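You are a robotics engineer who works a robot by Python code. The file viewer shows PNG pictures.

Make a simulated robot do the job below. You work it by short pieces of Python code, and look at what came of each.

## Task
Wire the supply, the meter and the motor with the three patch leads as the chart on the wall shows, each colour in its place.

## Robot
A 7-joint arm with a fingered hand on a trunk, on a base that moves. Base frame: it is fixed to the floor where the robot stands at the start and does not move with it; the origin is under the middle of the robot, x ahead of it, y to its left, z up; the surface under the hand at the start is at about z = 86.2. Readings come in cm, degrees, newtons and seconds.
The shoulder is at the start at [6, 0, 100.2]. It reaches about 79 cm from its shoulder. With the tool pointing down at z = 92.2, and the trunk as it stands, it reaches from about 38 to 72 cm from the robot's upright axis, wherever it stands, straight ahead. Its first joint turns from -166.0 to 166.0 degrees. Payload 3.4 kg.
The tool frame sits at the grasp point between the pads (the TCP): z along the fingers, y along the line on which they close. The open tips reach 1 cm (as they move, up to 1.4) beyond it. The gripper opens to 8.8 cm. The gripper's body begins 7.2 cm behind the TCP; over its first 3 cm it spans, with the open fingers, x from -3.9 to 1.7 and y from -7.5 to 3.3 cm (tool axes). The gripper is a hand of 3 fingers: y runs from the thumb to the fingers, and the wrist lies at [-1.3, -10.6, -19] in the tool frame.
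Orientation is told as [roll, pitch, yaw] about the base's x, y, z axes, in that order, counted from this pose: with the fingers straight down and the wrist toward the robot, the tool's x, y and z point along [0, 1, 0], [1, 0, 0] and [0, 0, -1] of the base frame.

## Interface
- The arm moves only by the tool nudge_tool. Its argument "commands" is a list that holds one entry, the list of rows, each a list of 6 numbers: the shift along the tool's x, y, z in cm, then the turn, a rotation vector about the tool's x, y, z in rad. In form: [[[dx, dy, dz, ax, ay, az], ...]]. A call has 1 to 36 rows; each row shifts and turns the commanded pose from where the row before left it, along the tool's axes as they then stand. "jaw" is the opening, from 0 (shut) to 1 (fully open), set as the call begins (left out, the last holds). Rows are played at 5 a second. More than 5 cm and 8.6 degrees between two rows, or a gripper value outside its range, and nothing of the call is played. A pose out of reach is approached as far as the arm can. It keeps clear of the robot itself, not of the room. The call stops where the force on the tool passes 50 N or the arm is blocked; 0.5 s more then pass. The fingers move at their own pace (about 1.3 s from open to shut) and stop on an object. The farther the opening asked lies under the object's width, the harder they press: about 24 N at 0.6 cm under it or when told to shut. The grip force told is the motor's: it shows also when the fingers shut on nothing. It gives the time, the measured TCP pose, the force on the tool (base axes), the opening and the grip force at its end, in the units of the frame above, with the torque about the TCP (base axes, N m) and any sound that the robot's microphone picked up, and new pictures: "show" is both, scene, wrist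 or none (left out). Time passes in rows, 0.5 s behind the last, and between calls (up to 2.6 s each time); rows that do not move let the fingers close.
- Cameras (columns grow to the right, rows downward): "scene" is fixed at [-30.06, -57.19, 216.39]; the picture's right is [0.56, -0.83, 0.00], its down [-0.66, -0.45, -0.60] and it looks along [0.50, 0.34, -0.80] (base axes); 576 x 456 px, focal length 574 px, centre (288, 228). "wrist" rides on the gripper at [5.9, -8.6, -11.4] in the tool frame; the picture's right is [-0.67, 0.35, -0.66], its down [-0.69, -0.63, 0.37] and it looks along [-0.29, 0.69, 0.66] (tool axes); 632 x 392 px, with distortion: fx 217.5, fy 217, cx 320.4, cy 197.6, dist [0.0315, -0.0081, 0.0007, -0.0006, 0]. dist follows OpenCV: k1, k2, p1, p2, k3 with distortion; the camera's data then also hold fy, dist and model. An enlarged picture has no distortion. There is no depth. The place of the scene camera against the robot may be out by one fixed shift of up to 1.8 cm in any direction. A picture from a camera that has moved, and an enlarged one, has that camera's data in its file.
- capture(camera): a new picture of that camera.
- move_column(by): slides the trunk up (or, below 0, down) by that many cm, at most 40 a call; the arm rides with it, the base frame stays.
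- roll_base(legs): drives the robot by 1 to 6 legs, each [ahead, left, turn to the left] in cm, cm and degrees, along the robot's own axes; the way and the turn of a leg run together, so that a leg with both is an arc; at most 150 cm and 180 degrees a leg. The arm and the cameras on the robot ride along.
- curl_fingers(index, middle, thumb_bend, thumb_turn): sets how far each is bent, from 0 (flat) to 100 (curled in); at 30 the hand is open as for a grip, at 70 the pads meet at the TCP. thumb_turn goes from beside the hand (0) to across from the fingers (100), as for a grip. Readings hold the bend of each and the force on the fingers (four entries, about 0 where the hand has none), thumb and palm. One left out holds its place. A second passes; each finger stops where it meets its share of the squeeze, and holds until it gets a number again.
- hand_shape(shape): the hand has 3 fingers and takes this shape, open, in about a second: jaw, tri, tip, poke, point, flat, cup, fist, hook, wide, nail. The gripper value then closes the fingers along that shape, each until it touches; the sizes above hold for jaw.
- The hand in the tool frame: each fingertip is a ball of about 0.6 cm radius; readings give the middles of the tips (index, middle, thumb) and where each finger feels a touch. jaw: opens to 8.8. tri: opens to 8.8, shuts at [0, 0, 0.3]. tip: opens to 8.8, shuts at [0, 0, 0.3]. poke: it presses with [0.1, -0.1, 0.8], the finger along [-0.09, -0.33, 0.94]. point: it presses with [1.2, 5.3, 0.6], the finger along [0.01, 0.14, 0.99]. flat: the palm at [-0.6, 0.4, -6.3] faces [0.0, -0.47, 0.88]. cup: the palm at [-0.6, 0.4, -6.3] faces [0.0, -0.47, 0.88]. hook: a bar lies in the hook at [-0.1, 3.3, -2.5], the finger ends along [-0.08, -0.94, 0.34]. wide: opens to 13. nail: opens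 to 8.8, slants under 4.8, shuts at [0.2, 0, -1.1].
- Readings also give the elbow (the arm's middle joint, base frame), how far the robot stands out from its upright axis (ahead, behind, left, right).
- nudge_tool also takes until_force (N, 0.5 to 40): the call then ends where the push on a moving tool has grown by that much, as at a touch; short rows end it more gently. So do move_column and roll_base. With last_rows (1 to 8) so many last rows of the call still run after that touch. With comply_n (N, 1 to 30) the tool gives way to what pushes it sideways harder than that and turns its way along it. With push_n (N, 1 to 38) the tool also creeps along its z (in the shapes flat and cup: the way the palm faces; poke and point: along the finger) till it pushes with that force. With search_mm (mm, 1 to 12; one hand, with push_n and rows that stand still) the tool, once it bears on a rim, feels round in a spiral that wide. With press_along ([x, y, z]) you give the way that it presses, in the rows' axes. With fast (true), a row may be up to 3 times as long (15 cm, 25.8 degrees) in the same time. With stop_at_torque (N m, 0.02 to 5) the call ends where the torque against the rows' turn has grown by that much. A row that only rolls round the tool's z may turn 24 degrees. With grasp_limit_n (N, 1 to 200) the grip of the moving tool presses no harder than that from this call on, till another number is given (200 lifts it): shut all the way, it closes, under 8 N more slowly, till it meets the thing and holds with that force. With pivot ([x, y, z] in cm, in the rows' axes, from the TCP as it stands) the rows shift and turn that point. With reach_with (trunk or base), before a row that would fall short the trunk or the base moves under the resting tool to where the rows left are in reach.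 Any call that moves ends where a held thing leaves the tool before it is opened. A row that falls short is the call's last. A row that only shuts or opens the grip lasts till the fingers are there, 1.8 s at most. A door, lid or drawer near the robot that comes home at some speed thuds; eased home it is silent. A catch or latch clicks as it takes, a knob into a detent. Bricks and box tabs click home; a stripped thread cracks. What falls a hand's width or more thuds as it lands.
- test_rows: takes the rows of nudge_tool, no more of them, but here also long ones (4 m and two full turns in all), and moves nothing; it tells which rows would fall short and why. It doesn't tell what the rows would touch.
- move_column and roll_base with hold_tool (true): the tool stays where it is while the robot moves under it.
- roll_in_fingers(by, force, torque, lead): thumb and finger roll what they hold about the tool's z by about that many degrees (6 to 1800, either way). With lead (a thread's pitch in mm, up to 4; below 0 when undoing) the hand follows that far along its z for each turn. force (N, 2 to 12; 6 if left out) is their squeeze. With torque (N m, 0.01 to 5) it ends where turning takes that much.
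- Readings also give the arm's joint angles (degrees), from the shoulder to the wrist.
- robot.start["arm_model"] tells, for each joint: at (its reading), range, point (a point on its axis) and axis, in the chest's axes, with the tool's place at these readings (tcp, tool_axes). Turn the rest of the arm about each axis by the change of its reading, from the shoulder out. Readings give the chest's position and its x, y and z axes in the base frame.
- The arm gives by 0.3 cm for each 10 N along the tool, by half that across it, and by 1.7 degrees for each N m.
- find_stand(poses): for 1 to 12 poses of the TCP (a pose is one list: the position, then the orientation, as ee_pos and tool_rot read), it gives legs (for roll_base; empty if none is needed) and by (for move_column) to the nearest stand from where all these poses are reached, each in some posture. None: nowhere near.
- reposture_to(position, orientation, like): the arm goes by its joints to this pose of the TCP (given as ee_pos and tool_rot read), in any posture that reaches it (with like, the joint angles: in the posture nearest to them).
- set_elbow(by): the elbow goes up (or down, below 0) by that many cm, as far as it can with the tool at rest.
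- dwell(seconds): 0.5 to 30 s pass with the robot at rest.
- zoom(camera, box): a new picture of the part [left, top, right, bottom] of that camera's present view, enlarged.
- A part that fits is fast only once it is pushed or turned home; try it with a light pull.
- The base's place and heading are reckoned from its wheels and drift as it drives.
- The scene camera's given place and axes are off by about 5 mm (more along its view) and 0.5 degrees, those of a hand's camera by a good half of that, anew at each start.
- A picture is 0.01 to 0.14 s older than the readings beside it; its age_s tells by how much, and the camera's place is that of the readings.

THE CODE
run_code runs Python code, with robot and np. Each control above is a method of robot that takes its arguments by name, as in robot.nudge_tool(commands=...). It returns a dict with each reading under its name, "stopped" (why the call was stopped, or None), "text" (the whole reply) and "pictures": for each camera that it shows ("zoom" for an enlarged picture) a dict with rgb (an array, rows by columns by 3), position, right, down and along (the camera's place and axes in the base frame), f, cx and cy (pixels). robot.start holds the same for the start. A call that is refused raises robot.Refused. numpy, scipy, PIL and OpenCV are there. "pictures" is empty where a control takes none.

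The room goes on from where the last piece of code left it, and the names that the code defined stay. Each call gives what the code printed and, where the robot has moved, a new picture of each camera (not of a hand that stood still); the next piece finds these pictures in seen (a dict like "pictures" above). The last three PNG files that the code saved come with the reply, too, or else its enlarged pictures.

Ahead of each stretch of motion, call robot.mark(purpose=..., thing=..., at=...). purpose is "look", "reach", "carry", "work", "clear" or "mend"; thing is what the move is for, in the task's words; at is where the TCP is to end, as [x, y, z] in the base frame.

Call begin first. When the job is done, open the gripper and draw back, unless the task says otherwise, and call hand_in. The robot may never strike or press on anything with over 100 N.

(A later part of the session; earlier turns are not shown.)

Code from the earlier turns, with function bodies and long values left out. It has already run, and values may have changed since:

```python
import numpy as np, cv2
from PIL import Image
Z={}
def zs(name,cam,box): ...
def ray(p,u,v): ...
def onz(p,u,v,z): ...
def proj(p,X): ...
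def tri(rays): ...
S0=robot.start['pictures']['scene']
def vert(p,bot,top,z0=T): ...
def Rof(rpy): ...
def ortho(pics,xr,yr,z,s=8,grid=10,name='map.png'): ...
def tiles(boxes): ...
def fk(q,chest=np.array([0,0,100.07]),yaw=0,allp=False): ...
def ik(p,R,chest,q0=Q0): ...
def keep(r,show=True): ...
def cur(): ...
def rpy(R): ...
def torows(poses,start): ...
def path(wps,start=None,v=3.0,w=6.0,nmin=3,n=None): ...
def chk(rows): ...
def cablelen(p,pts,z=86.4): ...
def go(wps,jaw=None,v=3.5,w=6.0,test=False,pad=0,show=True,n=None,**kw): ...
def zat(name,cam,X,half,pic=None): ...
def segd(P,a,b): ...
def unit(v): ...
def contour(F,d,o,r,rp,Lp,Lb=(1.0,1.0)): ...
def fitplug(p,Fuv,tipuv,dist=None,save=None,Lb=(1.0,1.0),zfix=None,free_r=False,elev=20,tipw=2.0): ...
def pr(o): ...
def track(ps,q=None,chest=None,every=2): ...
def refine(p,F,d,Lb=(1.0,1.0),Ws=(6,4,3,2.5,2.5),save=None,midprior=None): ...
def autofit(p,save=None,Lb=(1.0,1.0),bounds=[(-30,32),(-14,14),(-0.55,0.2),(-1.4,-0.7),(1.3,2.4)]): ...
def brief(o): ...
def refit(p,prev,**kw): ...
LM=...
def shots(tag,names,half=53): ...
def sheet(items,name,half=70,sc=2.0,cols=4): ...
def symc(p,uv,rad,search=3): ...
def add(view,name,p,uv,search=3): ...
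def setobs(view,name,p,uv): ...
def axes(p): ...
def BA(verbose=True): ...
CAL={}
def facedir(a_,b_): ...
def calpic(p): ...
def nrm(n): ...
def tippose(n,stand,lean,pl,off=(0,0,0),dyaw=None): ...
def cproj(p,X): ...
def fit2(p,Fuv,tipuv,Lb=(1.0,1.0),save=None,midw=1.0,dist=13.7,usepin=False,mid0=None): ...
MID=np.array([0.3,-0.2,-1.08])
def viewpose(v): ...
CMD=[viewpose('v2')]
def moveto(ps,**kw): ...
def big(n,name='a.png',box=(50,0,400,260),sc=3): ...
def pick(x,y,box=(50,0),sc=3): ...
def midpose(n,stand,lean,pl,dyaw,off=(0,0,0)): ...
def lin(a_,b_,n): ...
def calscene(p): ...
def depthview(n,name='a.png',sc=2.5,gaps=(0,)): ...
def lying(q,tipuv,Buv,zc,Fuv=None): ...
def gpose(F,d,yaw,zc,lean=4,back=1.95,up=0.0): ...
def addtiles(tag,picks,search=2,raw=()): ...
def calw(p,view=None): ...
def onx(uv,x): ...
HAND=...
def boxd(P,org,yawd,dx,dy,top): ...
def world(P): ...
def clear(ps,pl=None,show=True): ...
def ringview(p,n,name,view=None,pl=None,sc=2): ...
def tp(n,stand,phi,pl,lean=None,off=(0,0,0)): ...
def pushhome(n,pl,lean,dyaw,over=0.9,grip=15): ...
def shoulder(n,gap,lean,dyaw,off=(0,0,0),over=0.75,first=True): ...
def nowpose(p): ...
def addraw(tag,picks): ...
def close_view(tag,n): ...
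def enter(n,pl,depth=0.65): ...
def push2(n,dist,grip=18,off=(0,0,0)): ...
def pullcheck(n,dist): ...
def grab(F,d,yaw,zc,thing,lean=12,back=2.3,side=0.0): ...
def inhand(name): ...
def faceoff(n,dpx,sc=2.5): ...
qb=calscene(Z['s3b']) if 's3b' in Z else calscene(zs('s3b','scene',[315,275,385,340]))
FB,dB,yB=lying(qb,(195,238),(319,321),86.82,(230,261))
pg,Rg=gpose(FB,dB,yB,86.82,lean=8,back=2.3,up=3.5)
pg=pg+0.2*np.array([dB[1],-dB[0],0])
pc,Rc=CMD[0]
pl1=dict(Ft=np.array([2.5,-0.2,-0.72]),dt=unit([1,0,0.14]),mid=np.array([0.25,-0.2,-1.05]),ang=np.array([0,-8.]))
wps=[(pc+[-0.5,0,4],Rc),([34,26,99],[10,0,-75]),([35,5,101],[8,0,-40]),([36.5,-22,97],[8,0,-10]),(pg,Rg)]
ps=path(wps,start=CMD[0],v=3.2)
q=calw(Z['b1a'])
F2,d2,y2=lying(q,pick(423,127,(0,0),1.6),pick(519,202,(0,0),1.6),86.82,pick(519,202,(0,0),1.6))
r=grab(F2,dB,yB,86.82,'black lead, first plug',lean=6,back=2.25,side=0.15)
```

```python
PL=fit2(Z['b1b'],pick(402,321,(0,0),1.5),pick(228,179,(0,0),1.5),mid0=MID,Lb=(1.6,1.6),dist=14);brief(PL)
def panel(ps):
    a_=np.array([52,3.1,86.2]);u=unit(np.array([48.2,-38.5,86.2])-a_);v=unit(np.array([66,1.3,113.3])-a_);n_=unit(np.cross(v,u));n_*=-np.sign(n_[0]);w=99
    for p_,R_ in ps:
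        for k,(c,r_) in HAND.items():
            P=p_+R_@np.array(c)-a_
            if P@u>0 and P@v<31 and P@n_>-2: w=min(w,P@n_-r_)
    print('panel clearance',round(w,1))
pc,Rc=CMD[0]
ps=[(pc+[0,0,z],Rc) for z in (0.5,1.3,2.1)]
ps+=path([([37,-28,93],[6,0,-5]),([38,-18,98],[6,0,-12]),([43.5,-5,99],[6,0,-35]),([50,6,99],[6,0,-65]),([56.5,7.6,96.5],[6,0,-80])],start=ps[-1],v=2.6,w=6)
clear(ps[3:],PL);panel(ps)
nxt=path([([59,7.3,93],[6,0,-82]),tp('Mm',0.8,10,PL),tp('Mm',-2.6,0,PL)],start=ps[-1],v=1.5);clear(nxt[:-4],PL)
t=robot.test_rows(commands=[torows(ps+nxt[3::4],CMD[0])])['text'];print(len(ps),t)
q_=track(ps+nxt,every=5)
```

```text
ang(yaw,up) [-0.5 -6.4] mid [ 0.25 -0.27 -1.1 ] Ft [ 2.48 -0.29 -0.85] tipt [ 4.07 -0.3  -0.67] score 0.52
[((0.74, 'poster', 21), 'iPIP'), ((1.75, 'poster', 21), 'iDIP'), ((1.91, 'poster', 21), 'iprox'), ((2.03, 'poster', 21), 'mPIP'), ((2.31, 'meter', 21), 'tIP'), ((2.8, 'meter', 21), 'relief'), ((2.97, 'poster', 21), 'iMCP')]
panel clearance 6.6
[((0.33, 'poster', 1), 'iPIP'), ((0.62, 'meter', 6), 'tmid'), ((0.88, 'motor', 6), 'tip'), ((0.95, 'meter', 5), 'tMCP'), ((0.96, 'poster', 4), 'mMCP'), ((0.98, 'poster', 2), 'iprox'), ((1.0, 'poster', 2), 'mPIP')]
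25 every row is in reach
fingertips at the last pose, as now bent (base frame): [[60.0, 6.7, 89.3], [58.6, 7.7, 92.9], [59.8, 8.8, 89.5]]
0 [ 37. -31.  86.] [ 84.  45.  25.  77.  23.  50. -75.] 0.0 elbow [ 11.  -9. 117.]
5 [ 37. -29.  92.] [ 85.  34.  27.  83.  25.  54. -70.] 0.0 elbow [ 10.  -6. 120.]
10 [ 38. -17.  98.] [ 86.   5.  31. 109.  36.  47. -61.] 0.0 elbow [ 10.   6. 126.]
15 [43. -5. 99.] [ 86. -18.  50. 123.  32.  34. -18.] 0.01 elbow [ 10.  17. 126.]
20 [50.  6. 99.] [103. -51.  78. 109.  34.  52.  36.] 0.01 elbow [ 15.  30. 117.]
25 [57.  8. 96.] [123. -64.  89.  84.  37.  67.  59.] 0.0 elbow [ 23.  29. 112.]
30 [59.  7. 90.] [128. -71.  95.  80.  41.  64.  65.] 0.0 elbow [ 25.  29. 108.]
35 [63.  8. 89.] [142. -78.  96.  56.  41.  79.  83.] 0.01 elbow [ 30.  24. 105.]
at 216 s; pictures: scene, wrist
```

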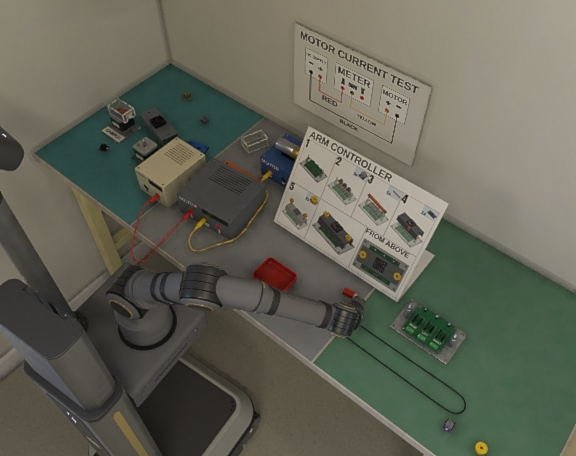

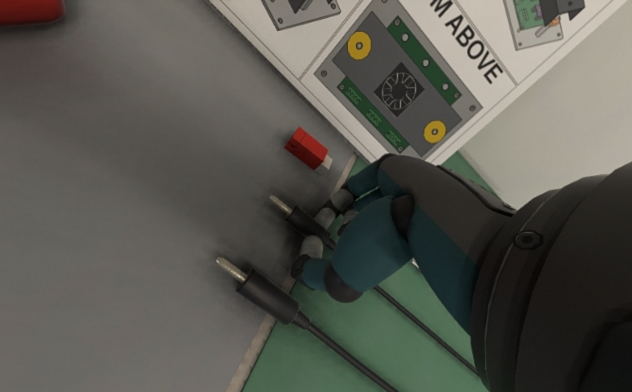

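```python
ps=[(pc+[0,0,z],Rc) for z in (0.5,1.3,2.1)]
ps+=path([([37,-28,93],[6,0,-5]),([38,-18,98],[6,0,-12]),([43.5,-5,99],[6,0,-35]),([50,6.5,99],[6,0,-62]),([56.8,9.2,96.6],[6,0,-76])],start=ps[-1],v=2.4,w=6)
clear(ps[3:],PL);panel(ps)
nxt=path([([59.3,8.8,94.3],[6,0,-80]),([59.5,7.8,91],[6,0,-84]),tp('Mm',0.7,8,PL)],start=ps[-1],v=1.0);clear(nxt,PL)
t=robot.test_rows(commands=[torows(ps+nxt[2::3],CMD[0])])['text'];print(len(ps),t)
if t.startswith('every'):
    robot.mark(purpose='carry',thing='black lead, first plug',at=[56.8,9.2,96.6])
    r=moveto(ps,grasp_limit_n=9)
    inhand('b1c');big('b1c',box=(0,0,500,350),sc=2.4)
    v14=shots('v14',['Mm','Mp','sBR'])
    sheet([(n,p,cproj(p,LM[n])[0]) for n,p in v14.items()],'b.png')
    zs('s','scene',[230,160,430,400]);big('s','c.png',box=(0,0,576,456),sc=1.8)
```

```text
[((2.21, 'poster', 23), 'iPIP'), ((2.41, 'meter', 23), 'tIP'), ((2.71, 'table', 0), 'iDIP'), ((2.74, 'meter', 23), 'relief'), ((2.89, 'meter', 23), 'stub'), ((3.17, 'poster', 23), 'iprox'), ((3.18, 'poster', 23), 'mPIP')]
panel clearance 7.0
[((0.18, 'meter', 5), 'stub'), ((0.66, 'motor', 11), 'tip'), ((0.84, 'meter', 11), 'palm2'), ((0.88, 'meter', 5), 'relief'), ((0.88, 'meter', 11), 'palm1'), ((0.93, 'meter', 11), 'tmid'), ((1.28, 'meter', 6), 'mDIP')]
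27 every row is in reach
fingertips at the last pose, as now bent (base frame): [[59.8, 6.8, 89.3], [58.4, 7.8, 92.9], [59.6, 8.9, 89.5]]
{'t': 222.5, 'stopped': None, 'ee_pos': [57.0, 9.22, 96.23], 'tool_rot': [6.1, -0.4, -76.0], 'force': [0.8, 0.0, -0.3], 'wrist_torque': [0.02, -0.01, 0.0], 'finger_gap': 0.58, 'grasp_force': 9.3, 'finger forces': [7.8, 0.0, 0.1, 0.0, 7.8, 0.1], 'fingertips': [[0.39, 0.86, -1.0], [-0.69, -0.21, -4.94], [0.5, -1.25, -1.18]], 'joint angles': [120.1, -59.8, 92.3, 85.5, 32.1, 63.6, 59.3], 'elbow': [21.94, 29.08, 112.89], 'robot x, y, heading': [1.42, 11.7, 0.1], 'chest position': [1.37, 11.55, 100.02]}
['touch: [[0.4, 0.45, -1.02], -, [0.34, -0.77, -1.08]]', "joints allow a turn about the tool's z of: [60.0, -170.0]"]
believed [56.8  9.2 96.6] [  6.   0. -76.]
at 223 s; pictures: scene, wrist, a.png, b.png, c.png
```

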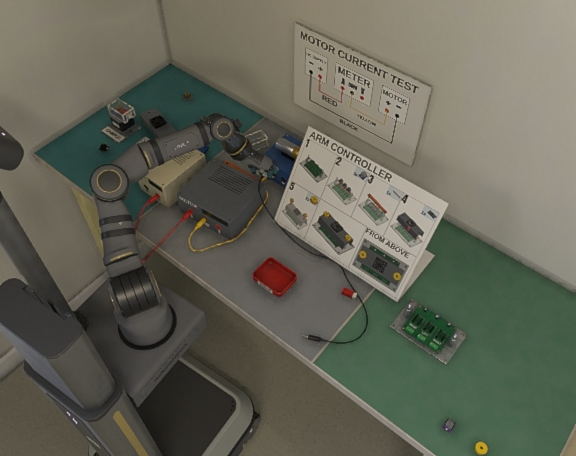

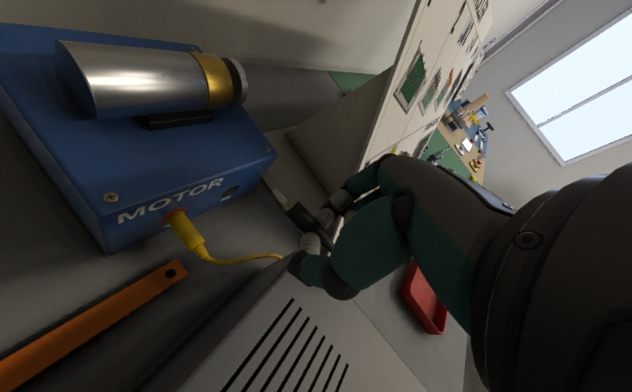

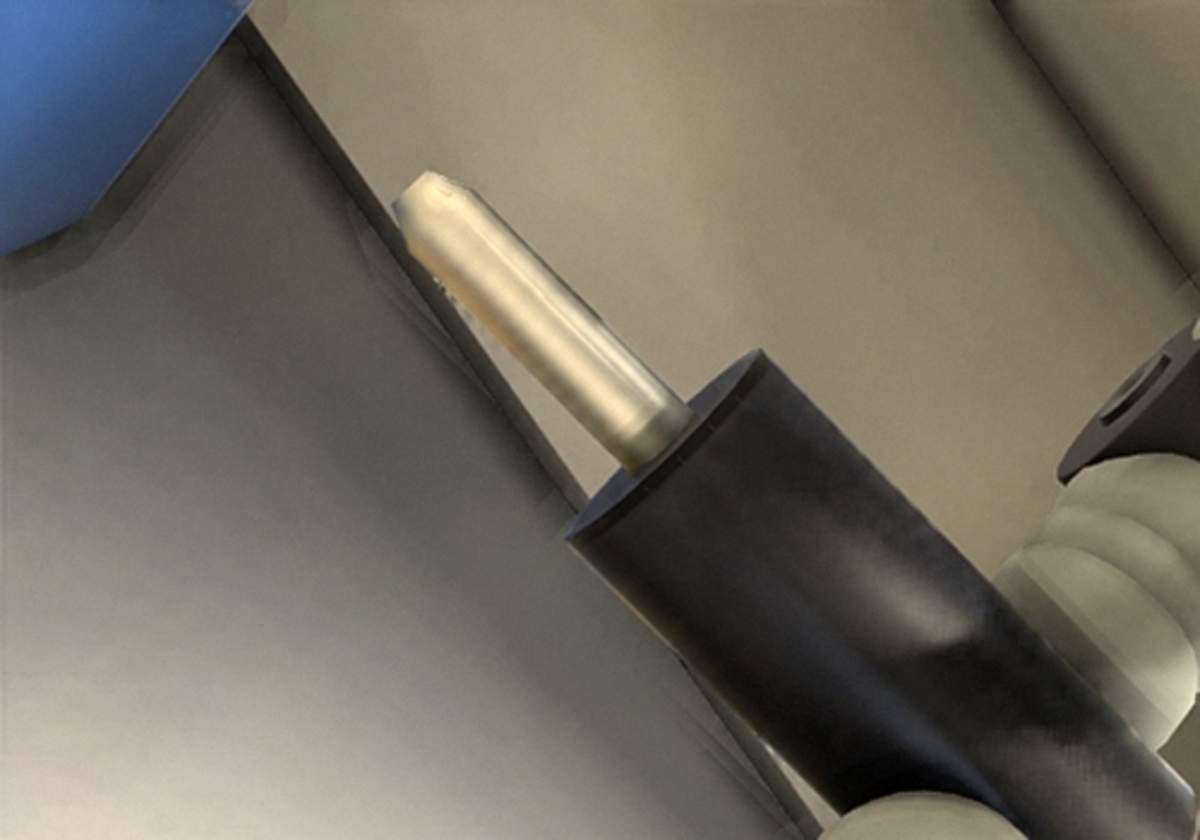

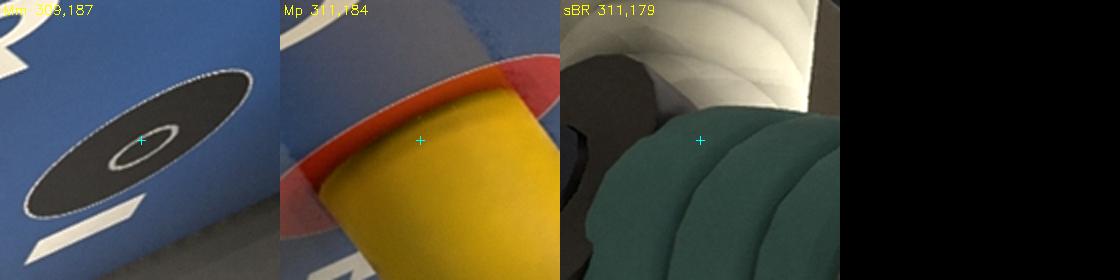

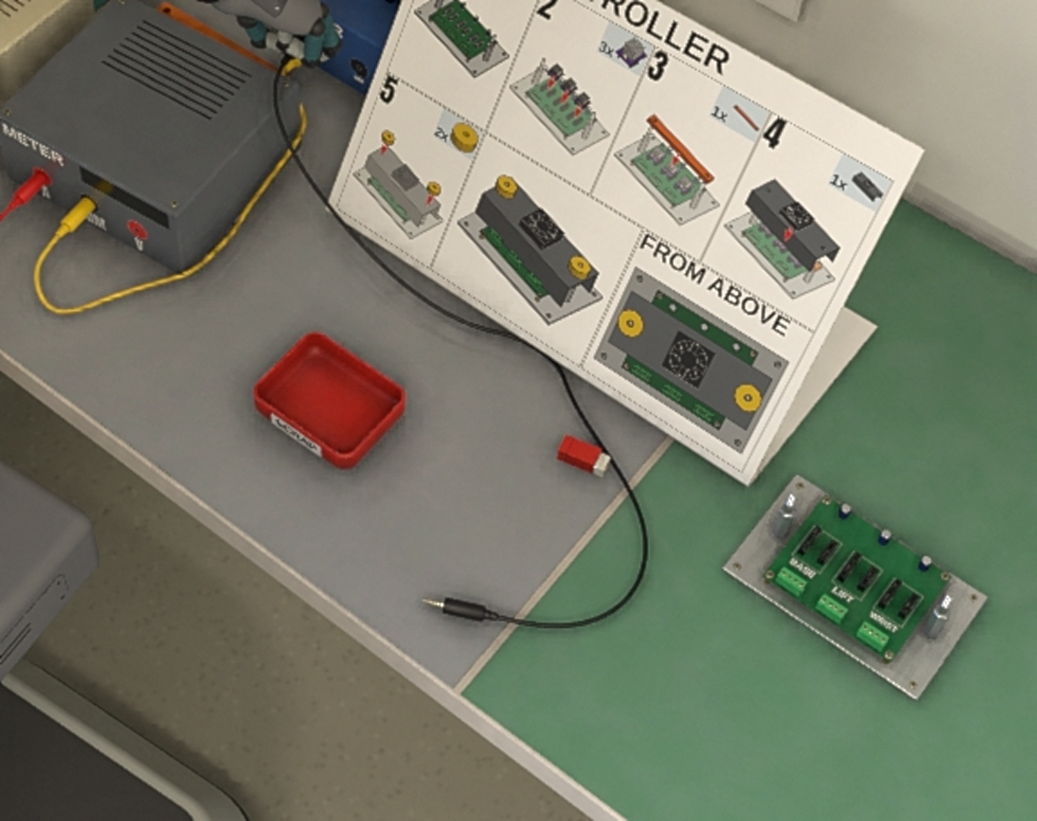

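```python
it=addraw('v14',dict(Mm=(143,149)));BA(False);print(LM['Mm'],CAL['noise']['v14'])
PL=fit2(Z['b1c'],pick(665,443,(0,0),2.4),pick(411,190,(0,0),2.4),mid0=MID,Lb=(1.6,1.6),dist=14,save='f1.png');brief(PL)
CMD[0]=viewpose('v14');print(CMD[0][0],rpy(CMD[0][1]))
P=tp('Mm',0.75,11,PL);print(P[0],rpy(P[1]))
ps=path([([59.3,8.8,94.5],[5,0,-74]),([59.4,7.7,91],[5,0,-76]),P],start=CMD[0],v=1.0);clear(ps,PL)
zs('con','scene',[315,275,385,340])
Image.fromarray(np.hstack([Z['s3'if Z['s3']['f']==Z['con']['f'] else 's3b']['rgb'][50:230,190:400],Z['con']['rgb'][50:230,190:400]])).resize((1260,540)).save('a.png')
```

```text
[64.167  8.012 89.702] [-0.02   0.018 -0.016  0.009  0.017  0.007]
ang(yaw,up) [ 6.2 -4.6] mid [ 0.25 -0.2  -1.05] Ft [ 2.59  0.06 -0.86] tipt [ 4.17  0.23 -0.73] score 0.5
[56.884  9.307 96.221] [  6.132  -0.296 -75.881]
[59.374  7.351 88.635] [  4.62    0.    -76.795]
[((0.28, 'meter', 4), 'stub'), ((0.53, 'meter', 11), 'tmid'), ((0.71, 'motor', 11), 'tip'), ((0.83, 'meter', 8), 'tMCP'), ((0.98, 'meter', 4), 'relief'), ((0.98, 'meter', 11), 'palm2'), ((1.29, 'meter', 5), 'tIP')]
at 223 s; pictures: f1.png, a.png
```

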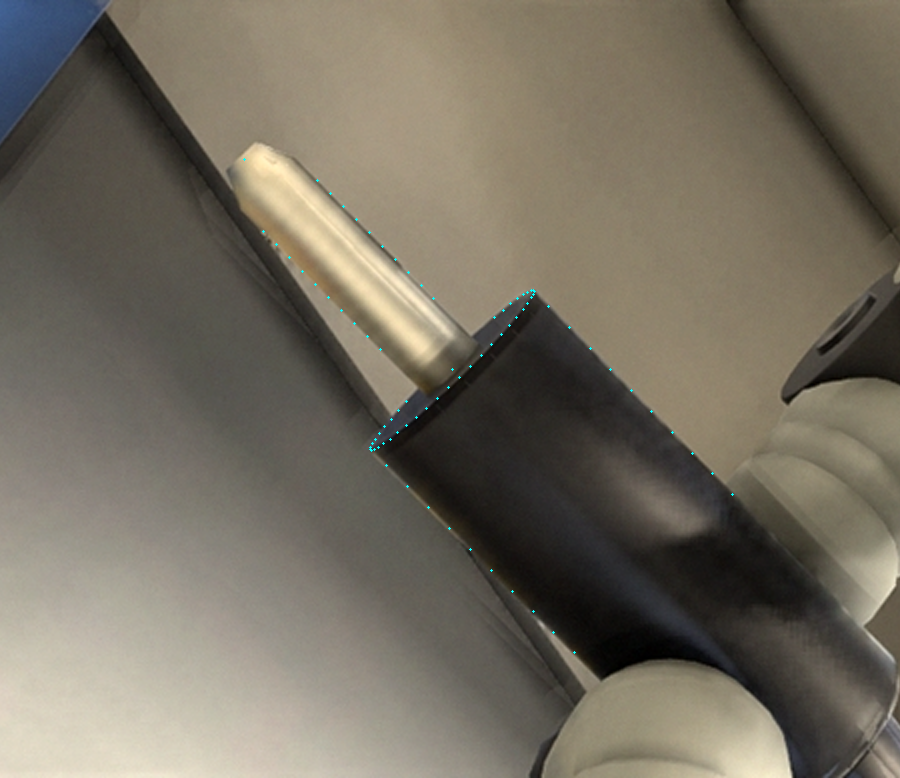

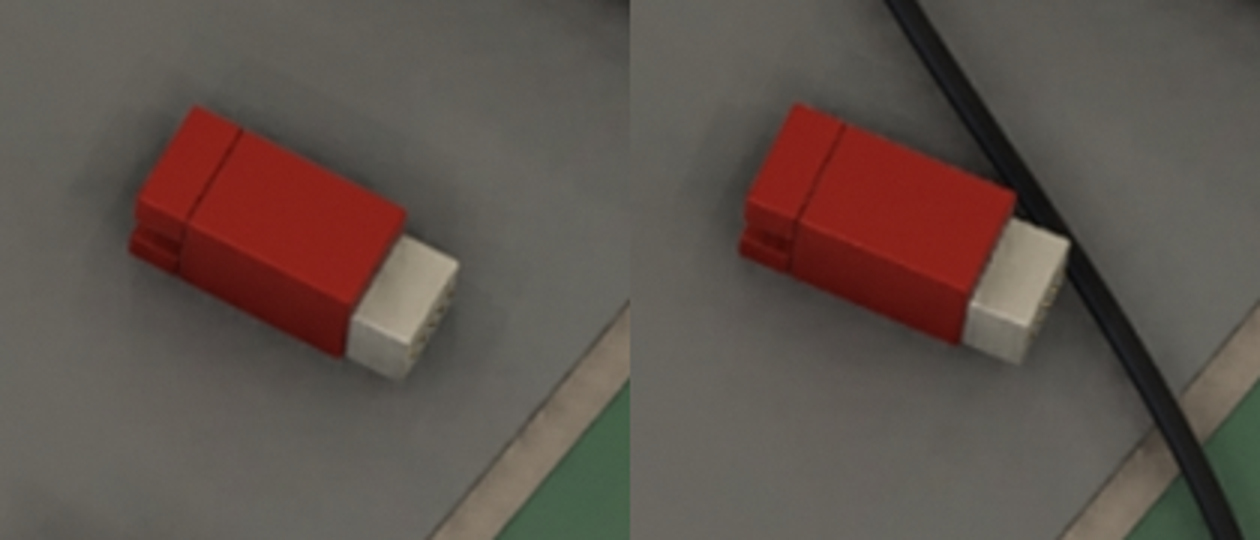

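```python
P=tp('Mm',0.7,8,PL,off=(0,0,-0.08))
ps=path([([59.3,8.6,94.5],[5,0,-75]),([59.5,7.7,91],[5,0,-79]),P],start=CMD[0],v=1.0);clear(ps,PL)
robot.mark(purpose='carry',thing='black lead, first plug',at=[float(x) for x in P[0]])
r=moveto(ps,until_force=4)
z=close_view('v15','Mm')
depthview('Mm','b.png',gaps=(2.3,))
zs('con','scene',[315,275,385,340]);Image.fromarray(Z['con']['rgb']).save('c.png')
```

```text
[((0.37, 'meter', 4), 'stub'), ((0.58, 'motor', 8), 'tip'), ((0.69, 'meter', 11), 'tmid'), ((0.9, 'meter', 11), 'palm2'), ((1.01, 'meter', 4), 'relief'), ((1.07, 'meter', 11), 'palm1'), ((1.07, 'meter', 11), 'tMCP')]
{'t': 227.0, 'stopped': None, 'ee_pos': [59.49, 7.52, 88.64], 'tool_rot': [4.6, -0.1, -79.8], 'force': [-0.3, 0.5, 0.2], 'wrist_torque': [0.03, -0.02, 0.0], 'finger_gap': 0.66, 'grasp_force': 8.8, 'finger forces': [8.1, 0.1, 0.0, 0.0, 8.3, 0.0], 'fingertips': [[0.41, 0.75, -1.04], [-0.69, -0.21, -4.94], [0.22, -1.23, -1.16]], 'joint angles': [129.1, -68.4, 100.0, 80.2, 36.3, 61.0, 64.5], 'elbow': [25.36, 28.51, 109.36], 'robot x, y, heading': [1.42, 11.7, 0.1], 'chest position': [1.38, 11.56, 100.02]}
['touch: [[0.41, 0.45, -1.13], -, [0.31, -0.79, -1.11]]', "joints allow a turn about the tool's z of: [50.0, -70.0]"]
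believed [59.392  7.56  88.555] [  4.62    0.    -79.795]
socket predicted at [510.564 234.196]
px per cm along the axis [-62.652  59.223]
at 227 s; pictures: scene, wrist, a.png, b.png, c.png
```

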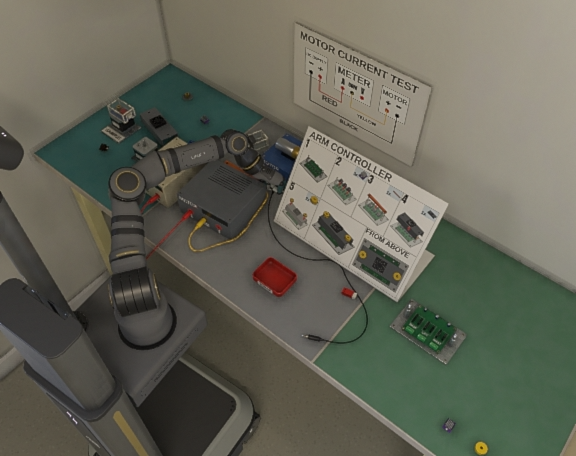

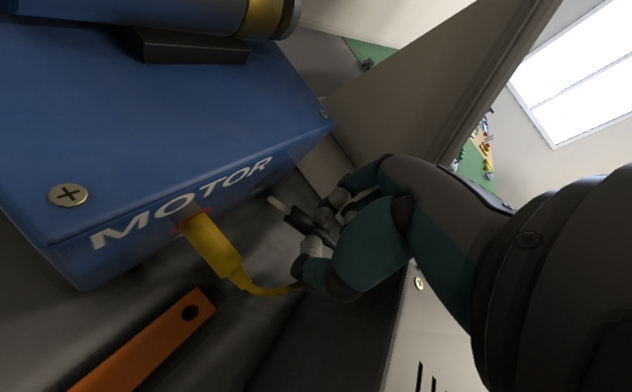

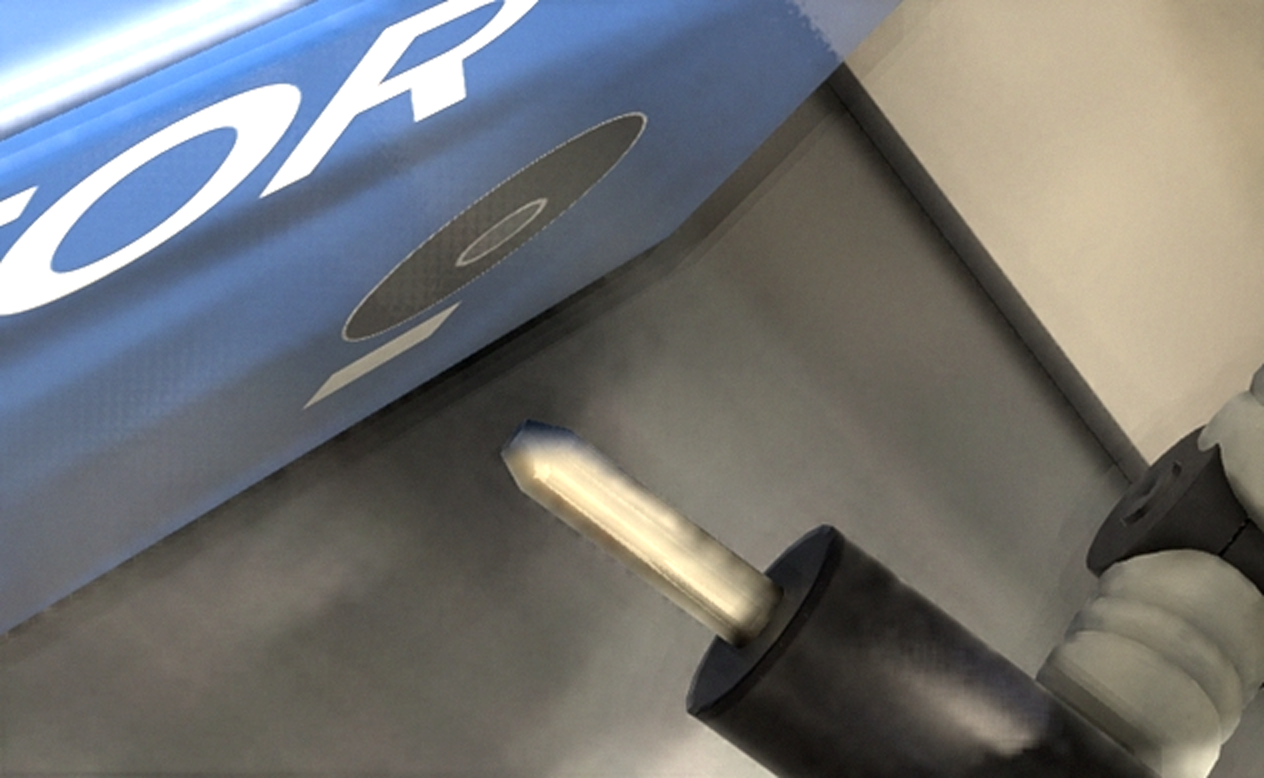

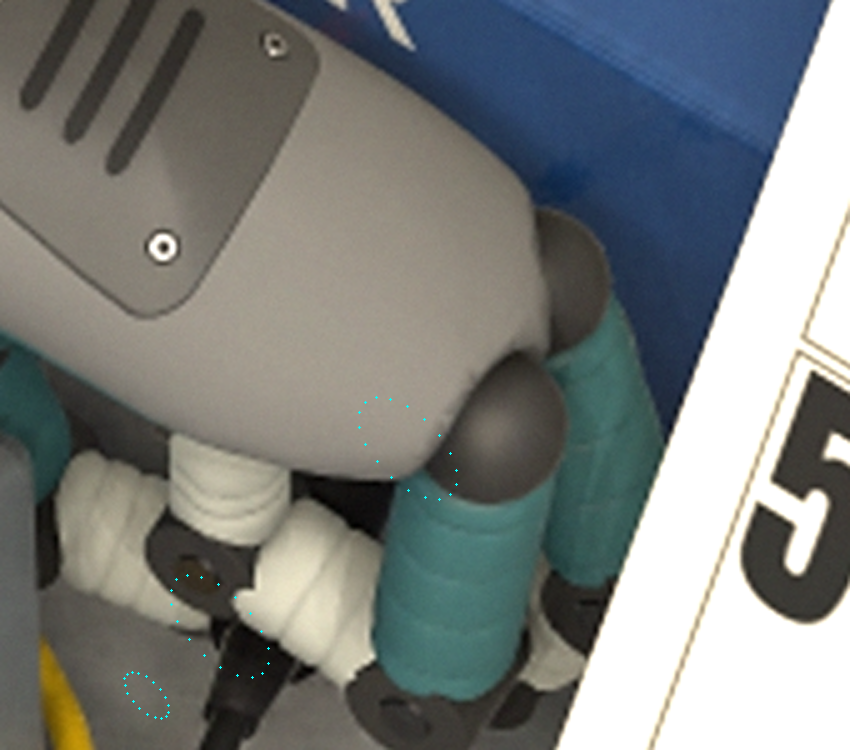

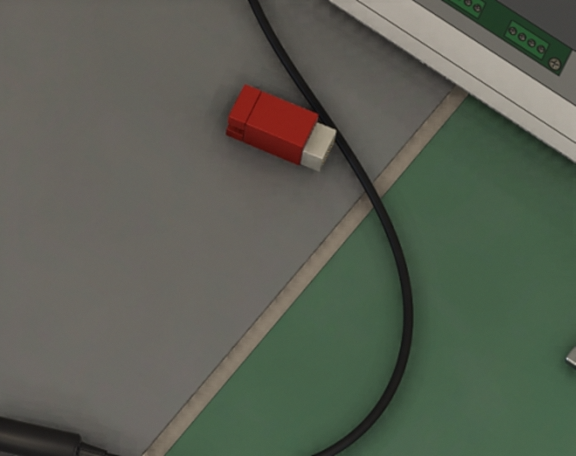

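```python
import inspect
setobs('v15','Mm',Z['v15'],pick(502,232,(0,0),2)); BA(False)
PLold=PL
PL=fit2(Z['v15'],pick(761,618,(0,0),2),pick(513,437,(0,0),2),mid0=MID,Lb=(1.6,1.6),dist=14,save='a.png');brief(PL);brief(PLold)
print(LM['Mm'],viewpose('v15')[0],rpy(viewpose('v15')[1]),cur()[0],rpy(cur()[1]))
p,R=viewpose('v15');print('tip rel',p+R@PL['tipt']-LM['Mm'], 'dir',R@PL['dt'],nrm('Mm'))
print(HAND)
w=robot.capture('wrist') if False else None
```

```text
ang(yaw,up) [-4.6 -4.5] mid [ 0.25 -0.23 -1.11] Ft [ 2.55 -0.41 -0.92] tipt [ 4.14 -0.54 -0.8 ] score 0.46
ang(yaw,up) [ 6.2 -4.6] mid [ 0.25 -0.2  -1.05] Ft [ 2.59  0.06 -0.86] tipt [ 4.17  0.23 -0.73] score 0.5
[64.185  8.001 89.705] [59.378  7.611 88.612] [  4.651   0.012 -79.645] [59.49  7.52 88.64] [  4.6  -0.1 -79.8]
tip rel [-0.913  0.873  0.038] dir [0.966 0.257 0.002] [ 0.998 -0.07   0.   ]
{'tIP': ([0.2, -2.9, -1.4], 0.9), 'tMCP': ([0.2, -3.9, -4.4], 1.0), 'tmid': ([0.2, -2.7, -6.2], 1.45), 'iDIP': ([0.5, 2.3, -1.1], 0.85), 'iPIP': ([0.7, 3.6, -2.7], 0.9), 'iprox': ([0.9, 3.05, -4.6], 0.8), 'iMCP': ([1.1, 2.5, -6.5], 0.85), 'mPIP': ([-0.8, 2.5, -2.2], 0.9), 'mprox': ([-0.9, 2.5, -4.5], 0.8), 'mMCP': ([-1.0, 2.5, -6.5], 0.85), 'mDIP': ([-0.7, 0, -3.1], 0.85), 'palm1': ([-1.4, 0, -8], 1.3), 'palm2': ([-1.6, -3, -9.5], 2.3), 'flange': ([-1.3, -6.5, -12.5], 3.6), 'cam': ([6.1, -9.1, -11.9], 1.9), 'wrist': ([-1.3, -10.6, -19], 5.5)}
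at 227 s; pictures: a.png
```

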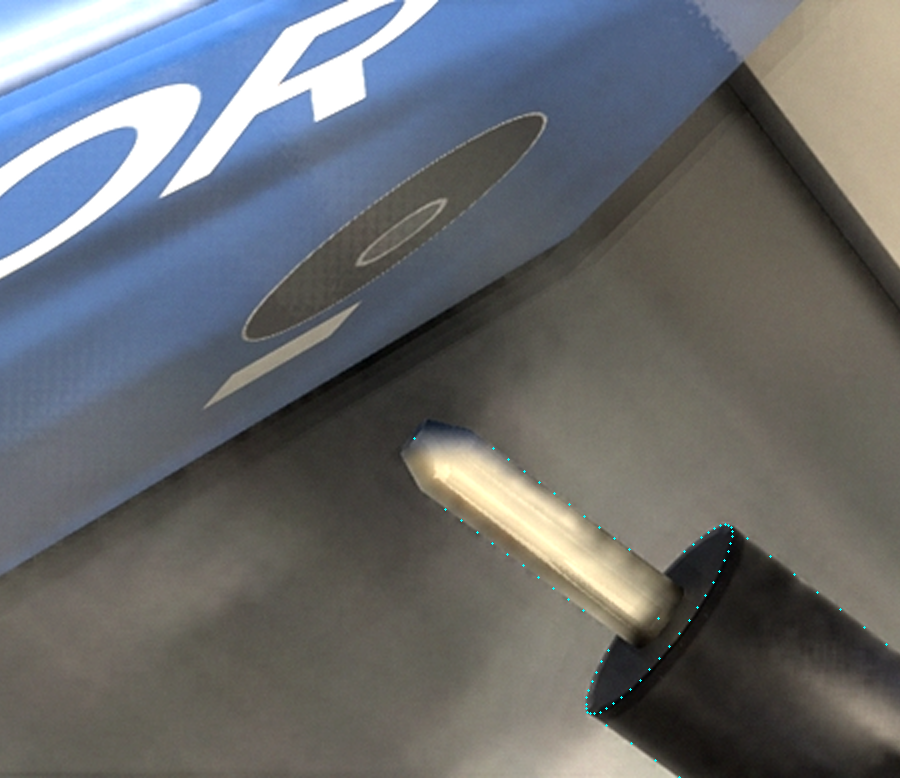

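```python
CMD[0]=viewpose('v15')
for phi in (19,14,10,6,3,0):
    for st in (0.55,-0.6,-1.6):
        P=tp('Mm',st,phi,PL,off=(0,0,-0.08));print(phi,st,P[0].round(2),rpy(P[1]).round(1),end=' ');clear([P],PL)
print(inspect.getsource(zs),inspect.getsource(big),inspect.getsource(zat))
u,v=proj(S0,np.array([58,5,89]))[0];print(u,v)
z=zs('sv1','scene',[int(u)-48,int(v)-38,int(u)+48,int(v)+38]);big('sv1',box=(0,0,576,456),sc=2)
```

```text
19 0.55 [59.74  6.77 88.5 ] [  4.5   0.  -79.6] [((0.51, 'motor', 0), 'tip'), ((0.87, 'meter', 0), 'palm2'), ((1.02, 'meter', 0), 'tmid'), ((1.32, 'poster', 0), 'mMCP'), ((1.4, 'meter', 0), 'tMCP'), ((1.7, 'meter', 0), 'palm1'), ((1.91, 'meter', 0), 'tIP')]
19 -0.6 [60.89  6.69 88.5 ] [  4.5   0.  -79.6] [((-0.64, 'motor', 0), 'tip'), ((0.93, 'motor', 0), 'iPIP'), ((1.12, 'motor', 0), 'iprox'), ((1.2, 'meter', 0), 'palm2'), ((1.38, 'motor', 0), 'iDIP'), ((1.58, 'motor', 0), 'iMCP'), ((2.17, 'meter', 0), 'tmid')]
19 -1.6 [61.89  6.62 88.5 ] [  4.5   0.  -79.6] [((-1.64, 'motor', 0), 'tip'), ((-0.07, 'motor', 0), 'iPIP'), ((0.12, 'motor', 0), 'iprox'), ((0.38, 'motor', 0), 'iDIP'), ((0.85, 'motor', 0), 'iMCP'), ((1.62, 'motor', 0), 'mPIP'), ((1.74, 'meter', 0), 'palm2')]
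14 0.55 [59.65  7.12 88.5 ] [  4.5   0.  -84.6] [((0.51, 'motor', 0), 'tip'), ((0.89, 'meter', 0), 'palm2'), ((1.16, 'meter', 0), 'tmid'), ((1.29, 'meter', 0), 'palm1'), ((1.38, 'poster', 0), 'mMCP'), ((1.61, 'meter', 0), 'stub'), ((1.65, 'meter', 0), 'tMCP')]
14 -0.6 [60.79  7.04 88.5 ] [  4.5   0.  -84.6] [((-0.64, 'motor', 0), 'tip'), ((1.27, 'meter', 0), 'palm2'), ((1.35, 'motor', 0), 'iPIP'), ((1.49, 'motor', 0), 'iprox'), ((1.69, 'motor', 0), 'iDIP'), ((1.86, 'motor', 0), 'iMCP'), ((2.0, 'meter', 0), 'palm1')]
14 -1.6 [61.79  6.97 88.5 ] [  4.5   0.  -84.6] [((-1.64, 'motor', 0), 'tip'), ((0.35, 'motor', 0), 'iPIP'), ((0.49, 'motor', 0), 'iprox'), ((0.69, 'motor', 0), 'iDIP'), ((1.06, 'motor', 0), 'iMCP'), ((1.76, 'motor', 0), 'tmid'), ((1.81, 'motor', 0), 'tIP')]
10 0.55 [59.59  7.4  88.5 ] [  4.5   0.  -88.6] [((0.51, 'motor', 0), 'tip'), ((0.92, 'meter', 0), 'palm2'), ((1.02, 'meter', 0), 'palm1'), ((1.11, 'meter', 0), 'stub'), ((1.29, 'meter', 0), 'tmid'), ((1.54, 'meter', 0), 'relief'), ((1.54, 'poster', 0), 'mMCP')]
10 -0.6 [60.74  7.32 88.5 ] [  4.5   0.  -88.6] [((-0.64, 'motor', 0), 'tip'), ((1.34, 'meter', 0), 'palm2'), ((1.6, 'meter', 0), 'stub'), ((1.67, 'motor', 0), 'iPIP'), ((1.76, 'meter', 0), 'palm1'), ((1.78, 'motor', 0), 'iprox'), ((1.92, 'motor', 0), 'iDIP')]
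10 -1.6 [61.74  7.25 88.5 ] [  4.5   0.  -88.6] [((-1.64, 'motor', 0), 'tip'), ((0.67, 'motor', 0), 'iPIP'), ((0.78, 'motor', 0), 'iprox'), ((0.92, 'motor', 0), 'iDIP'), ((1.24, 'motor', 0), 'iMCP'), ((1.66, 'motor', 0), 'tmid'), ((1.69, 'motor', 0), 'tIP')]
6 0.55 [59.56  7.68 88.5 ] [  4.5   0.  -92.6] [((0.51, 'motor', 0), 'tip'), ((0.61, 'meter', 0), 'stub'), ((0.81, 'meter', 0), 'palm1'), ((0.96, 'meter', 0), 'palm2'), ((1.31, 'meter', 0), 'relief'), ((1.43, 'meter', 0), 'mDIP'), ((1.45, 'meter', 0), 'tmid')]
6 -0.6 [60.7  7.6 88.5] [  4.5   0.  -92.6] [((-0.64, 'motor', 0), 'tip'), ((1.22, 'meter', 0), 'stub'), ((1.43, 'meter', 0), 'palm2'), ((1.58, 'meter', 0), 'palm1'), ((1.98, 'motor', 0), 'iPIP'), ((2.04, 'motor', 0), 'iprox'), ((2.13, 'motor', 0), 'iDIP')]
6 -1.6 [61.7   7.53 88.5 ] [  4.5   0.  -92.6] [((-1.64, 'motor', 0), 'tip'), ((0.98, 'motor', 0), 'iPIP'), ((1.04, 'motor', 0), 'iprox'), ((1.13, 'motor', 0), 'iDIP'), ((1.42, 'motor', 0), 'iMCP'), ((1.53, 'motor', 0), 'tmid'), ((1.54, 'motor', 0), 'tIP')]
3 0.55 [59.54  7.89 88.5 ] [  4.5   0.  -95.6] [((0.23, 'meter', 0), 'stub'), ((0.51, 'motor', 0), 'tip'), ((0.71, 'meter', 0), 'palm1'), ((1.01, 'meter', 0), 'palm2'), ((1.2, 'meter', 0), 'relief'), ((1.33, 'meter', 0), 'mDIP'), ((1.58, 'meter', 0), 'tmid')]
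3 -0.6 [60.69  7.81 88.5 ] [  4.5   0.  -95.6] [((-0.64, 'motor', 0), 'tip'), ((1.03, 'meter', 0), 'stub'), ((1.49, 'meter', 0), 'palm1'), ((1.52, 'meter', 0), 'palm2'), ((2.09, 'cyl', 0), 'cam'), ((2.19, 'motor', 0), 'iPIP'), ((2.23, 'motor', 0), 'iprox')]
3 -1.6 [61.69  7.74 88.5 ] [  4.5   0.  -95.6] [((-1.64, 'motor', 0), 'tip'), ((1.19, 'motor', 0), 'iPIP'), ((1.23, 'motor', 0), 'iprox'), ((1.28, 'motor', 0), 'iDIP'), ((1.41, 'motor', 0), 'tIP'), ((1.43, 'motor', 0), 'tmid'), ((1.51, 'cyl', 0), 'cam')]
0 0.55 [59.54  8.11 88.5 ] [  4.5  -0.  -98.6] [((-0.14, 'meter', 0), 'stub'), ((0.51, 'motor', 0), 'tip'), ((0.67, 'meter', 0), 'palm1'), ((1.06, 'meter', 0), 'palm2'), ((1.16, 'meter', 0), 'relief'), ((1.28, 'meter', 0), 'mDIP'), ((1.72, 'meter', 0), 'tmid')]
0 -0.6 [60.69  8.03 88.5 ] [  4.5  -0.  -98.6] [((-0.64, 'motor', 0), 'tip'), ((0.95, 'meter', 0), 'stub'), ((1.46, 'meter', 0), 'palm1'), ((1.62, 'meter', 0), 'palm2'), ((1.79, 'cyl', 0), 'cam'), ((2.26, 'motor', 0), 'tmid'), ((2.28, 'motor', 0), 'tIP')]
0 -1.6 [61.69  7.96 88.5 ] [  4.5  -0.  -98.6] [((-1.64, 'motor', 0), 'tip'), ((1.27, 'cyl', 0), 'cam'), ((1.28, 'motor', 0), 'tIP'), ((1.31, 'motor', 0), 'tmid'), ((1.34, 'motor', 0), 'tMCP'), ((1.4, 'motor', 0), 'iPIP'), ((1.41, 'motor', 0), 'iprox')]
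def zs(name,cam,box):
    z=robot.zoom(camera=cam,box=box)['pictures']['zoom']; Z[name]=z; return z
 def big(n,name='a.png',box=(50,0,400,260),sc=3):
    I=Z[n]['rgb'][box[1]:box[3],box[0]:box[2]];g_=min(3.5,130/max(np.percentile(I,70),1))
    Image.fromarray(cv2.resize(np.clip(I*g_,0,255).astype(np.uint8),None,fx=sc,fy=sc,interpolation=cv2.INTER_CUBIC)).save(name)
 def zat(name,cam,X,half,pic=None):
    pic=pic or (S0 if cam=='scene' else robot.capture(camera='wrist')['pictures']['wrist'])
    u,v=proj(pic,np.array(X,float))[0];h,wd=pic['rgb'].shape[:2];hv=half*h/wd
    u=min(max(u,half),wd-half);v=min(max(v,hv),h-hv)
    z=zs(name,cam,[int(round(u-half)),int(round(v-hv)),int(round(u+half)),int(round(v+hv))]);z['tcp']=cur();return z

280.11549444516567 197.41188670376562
at 227 s; pictures: a.png
```

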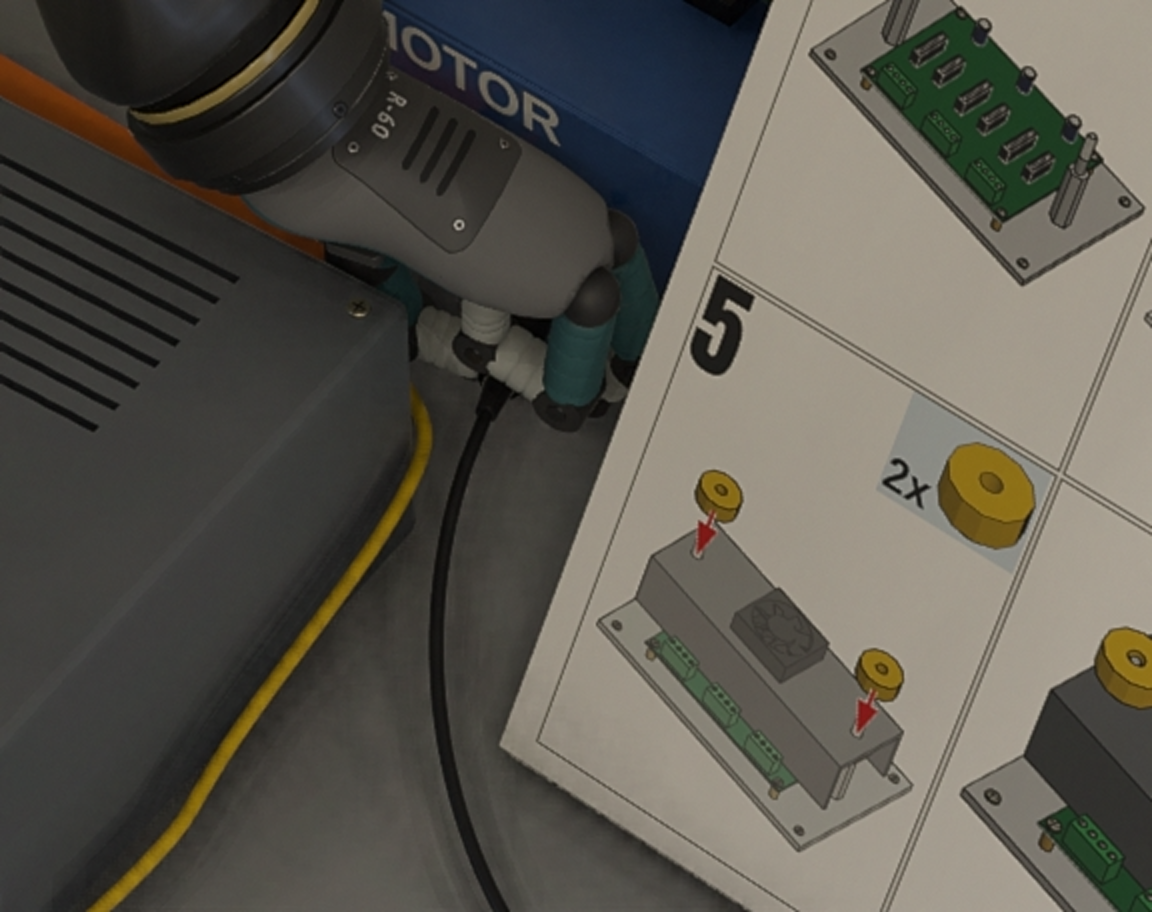

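```python
P=tp('Mm',0.5,8,PL,off=(0,0,-0.08))
ps=path([P],start=CMD[0],v=0.4,w=3,n=6);clear(ps,PL)
robot.mark(purpose='carry',thing='black plug to the motor minus socket',at=[float(x) for x in P[0]])
r=moveto(ps,until_force=3,pad=2)
z=close_view('v16','Mm')
```

```text
[((0.46, 'motor', 5), 'tip'), ((0.72, 'meter', 0), 'tmid'), ((0.87, 'meter', 5), 'stub'), ((0.93, 'meter', 2), 'palm2'), ((0.93, 'meter', 5), 'palm1'), ((1.12, 'meter', 0), 'tMCP'), ((1.41, 'meter', 0), 'mDIP')]
{'t': 228.9, 'stopped': None, 'ee_pos': [59.64, 7.44, 88.48], 'tool_rot': [4.4, 0.1, -90.7], 'force': [0.8, 0.4, -0.2], 'wrist_torque': [0.03, -0.02, 0.0], 'finger_gap': 0.66, 'grasp_force': 8.5, 'finger forces': [8.4, 0.0, 0.0, 0.1, 8.4, 0.0], 'fingertips': [[0.41, 0.77, -1.13], [-0.69, -0.21, -4.94], [0.22, -1.23, -1.16]], 'joint angles': [133.7, -72.1, 99.1, 71.1, 36.0, 71.5, 75.7], 'elbow': [27.19, 27.12, 107.89], 'robot x, y, heading': [1.42, 11.7, 0.1], 'chest position': [1.39, 11.55, 100.02]}
['mean force: [0.21, 0.44, -0.14]', 'touch: [[0.43, 0.46, -1.06], -, [0.17, -0.77, -1.23]]', "joints allow a turn about the tool's z of: [40.0, -80.0]"]
believed [59.621  7.534 88.502] [  4.531   0.    -90.578]
socket predicted at [438.709 359.265]
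at 229 s; pictures: scene, wrist, a.png
```

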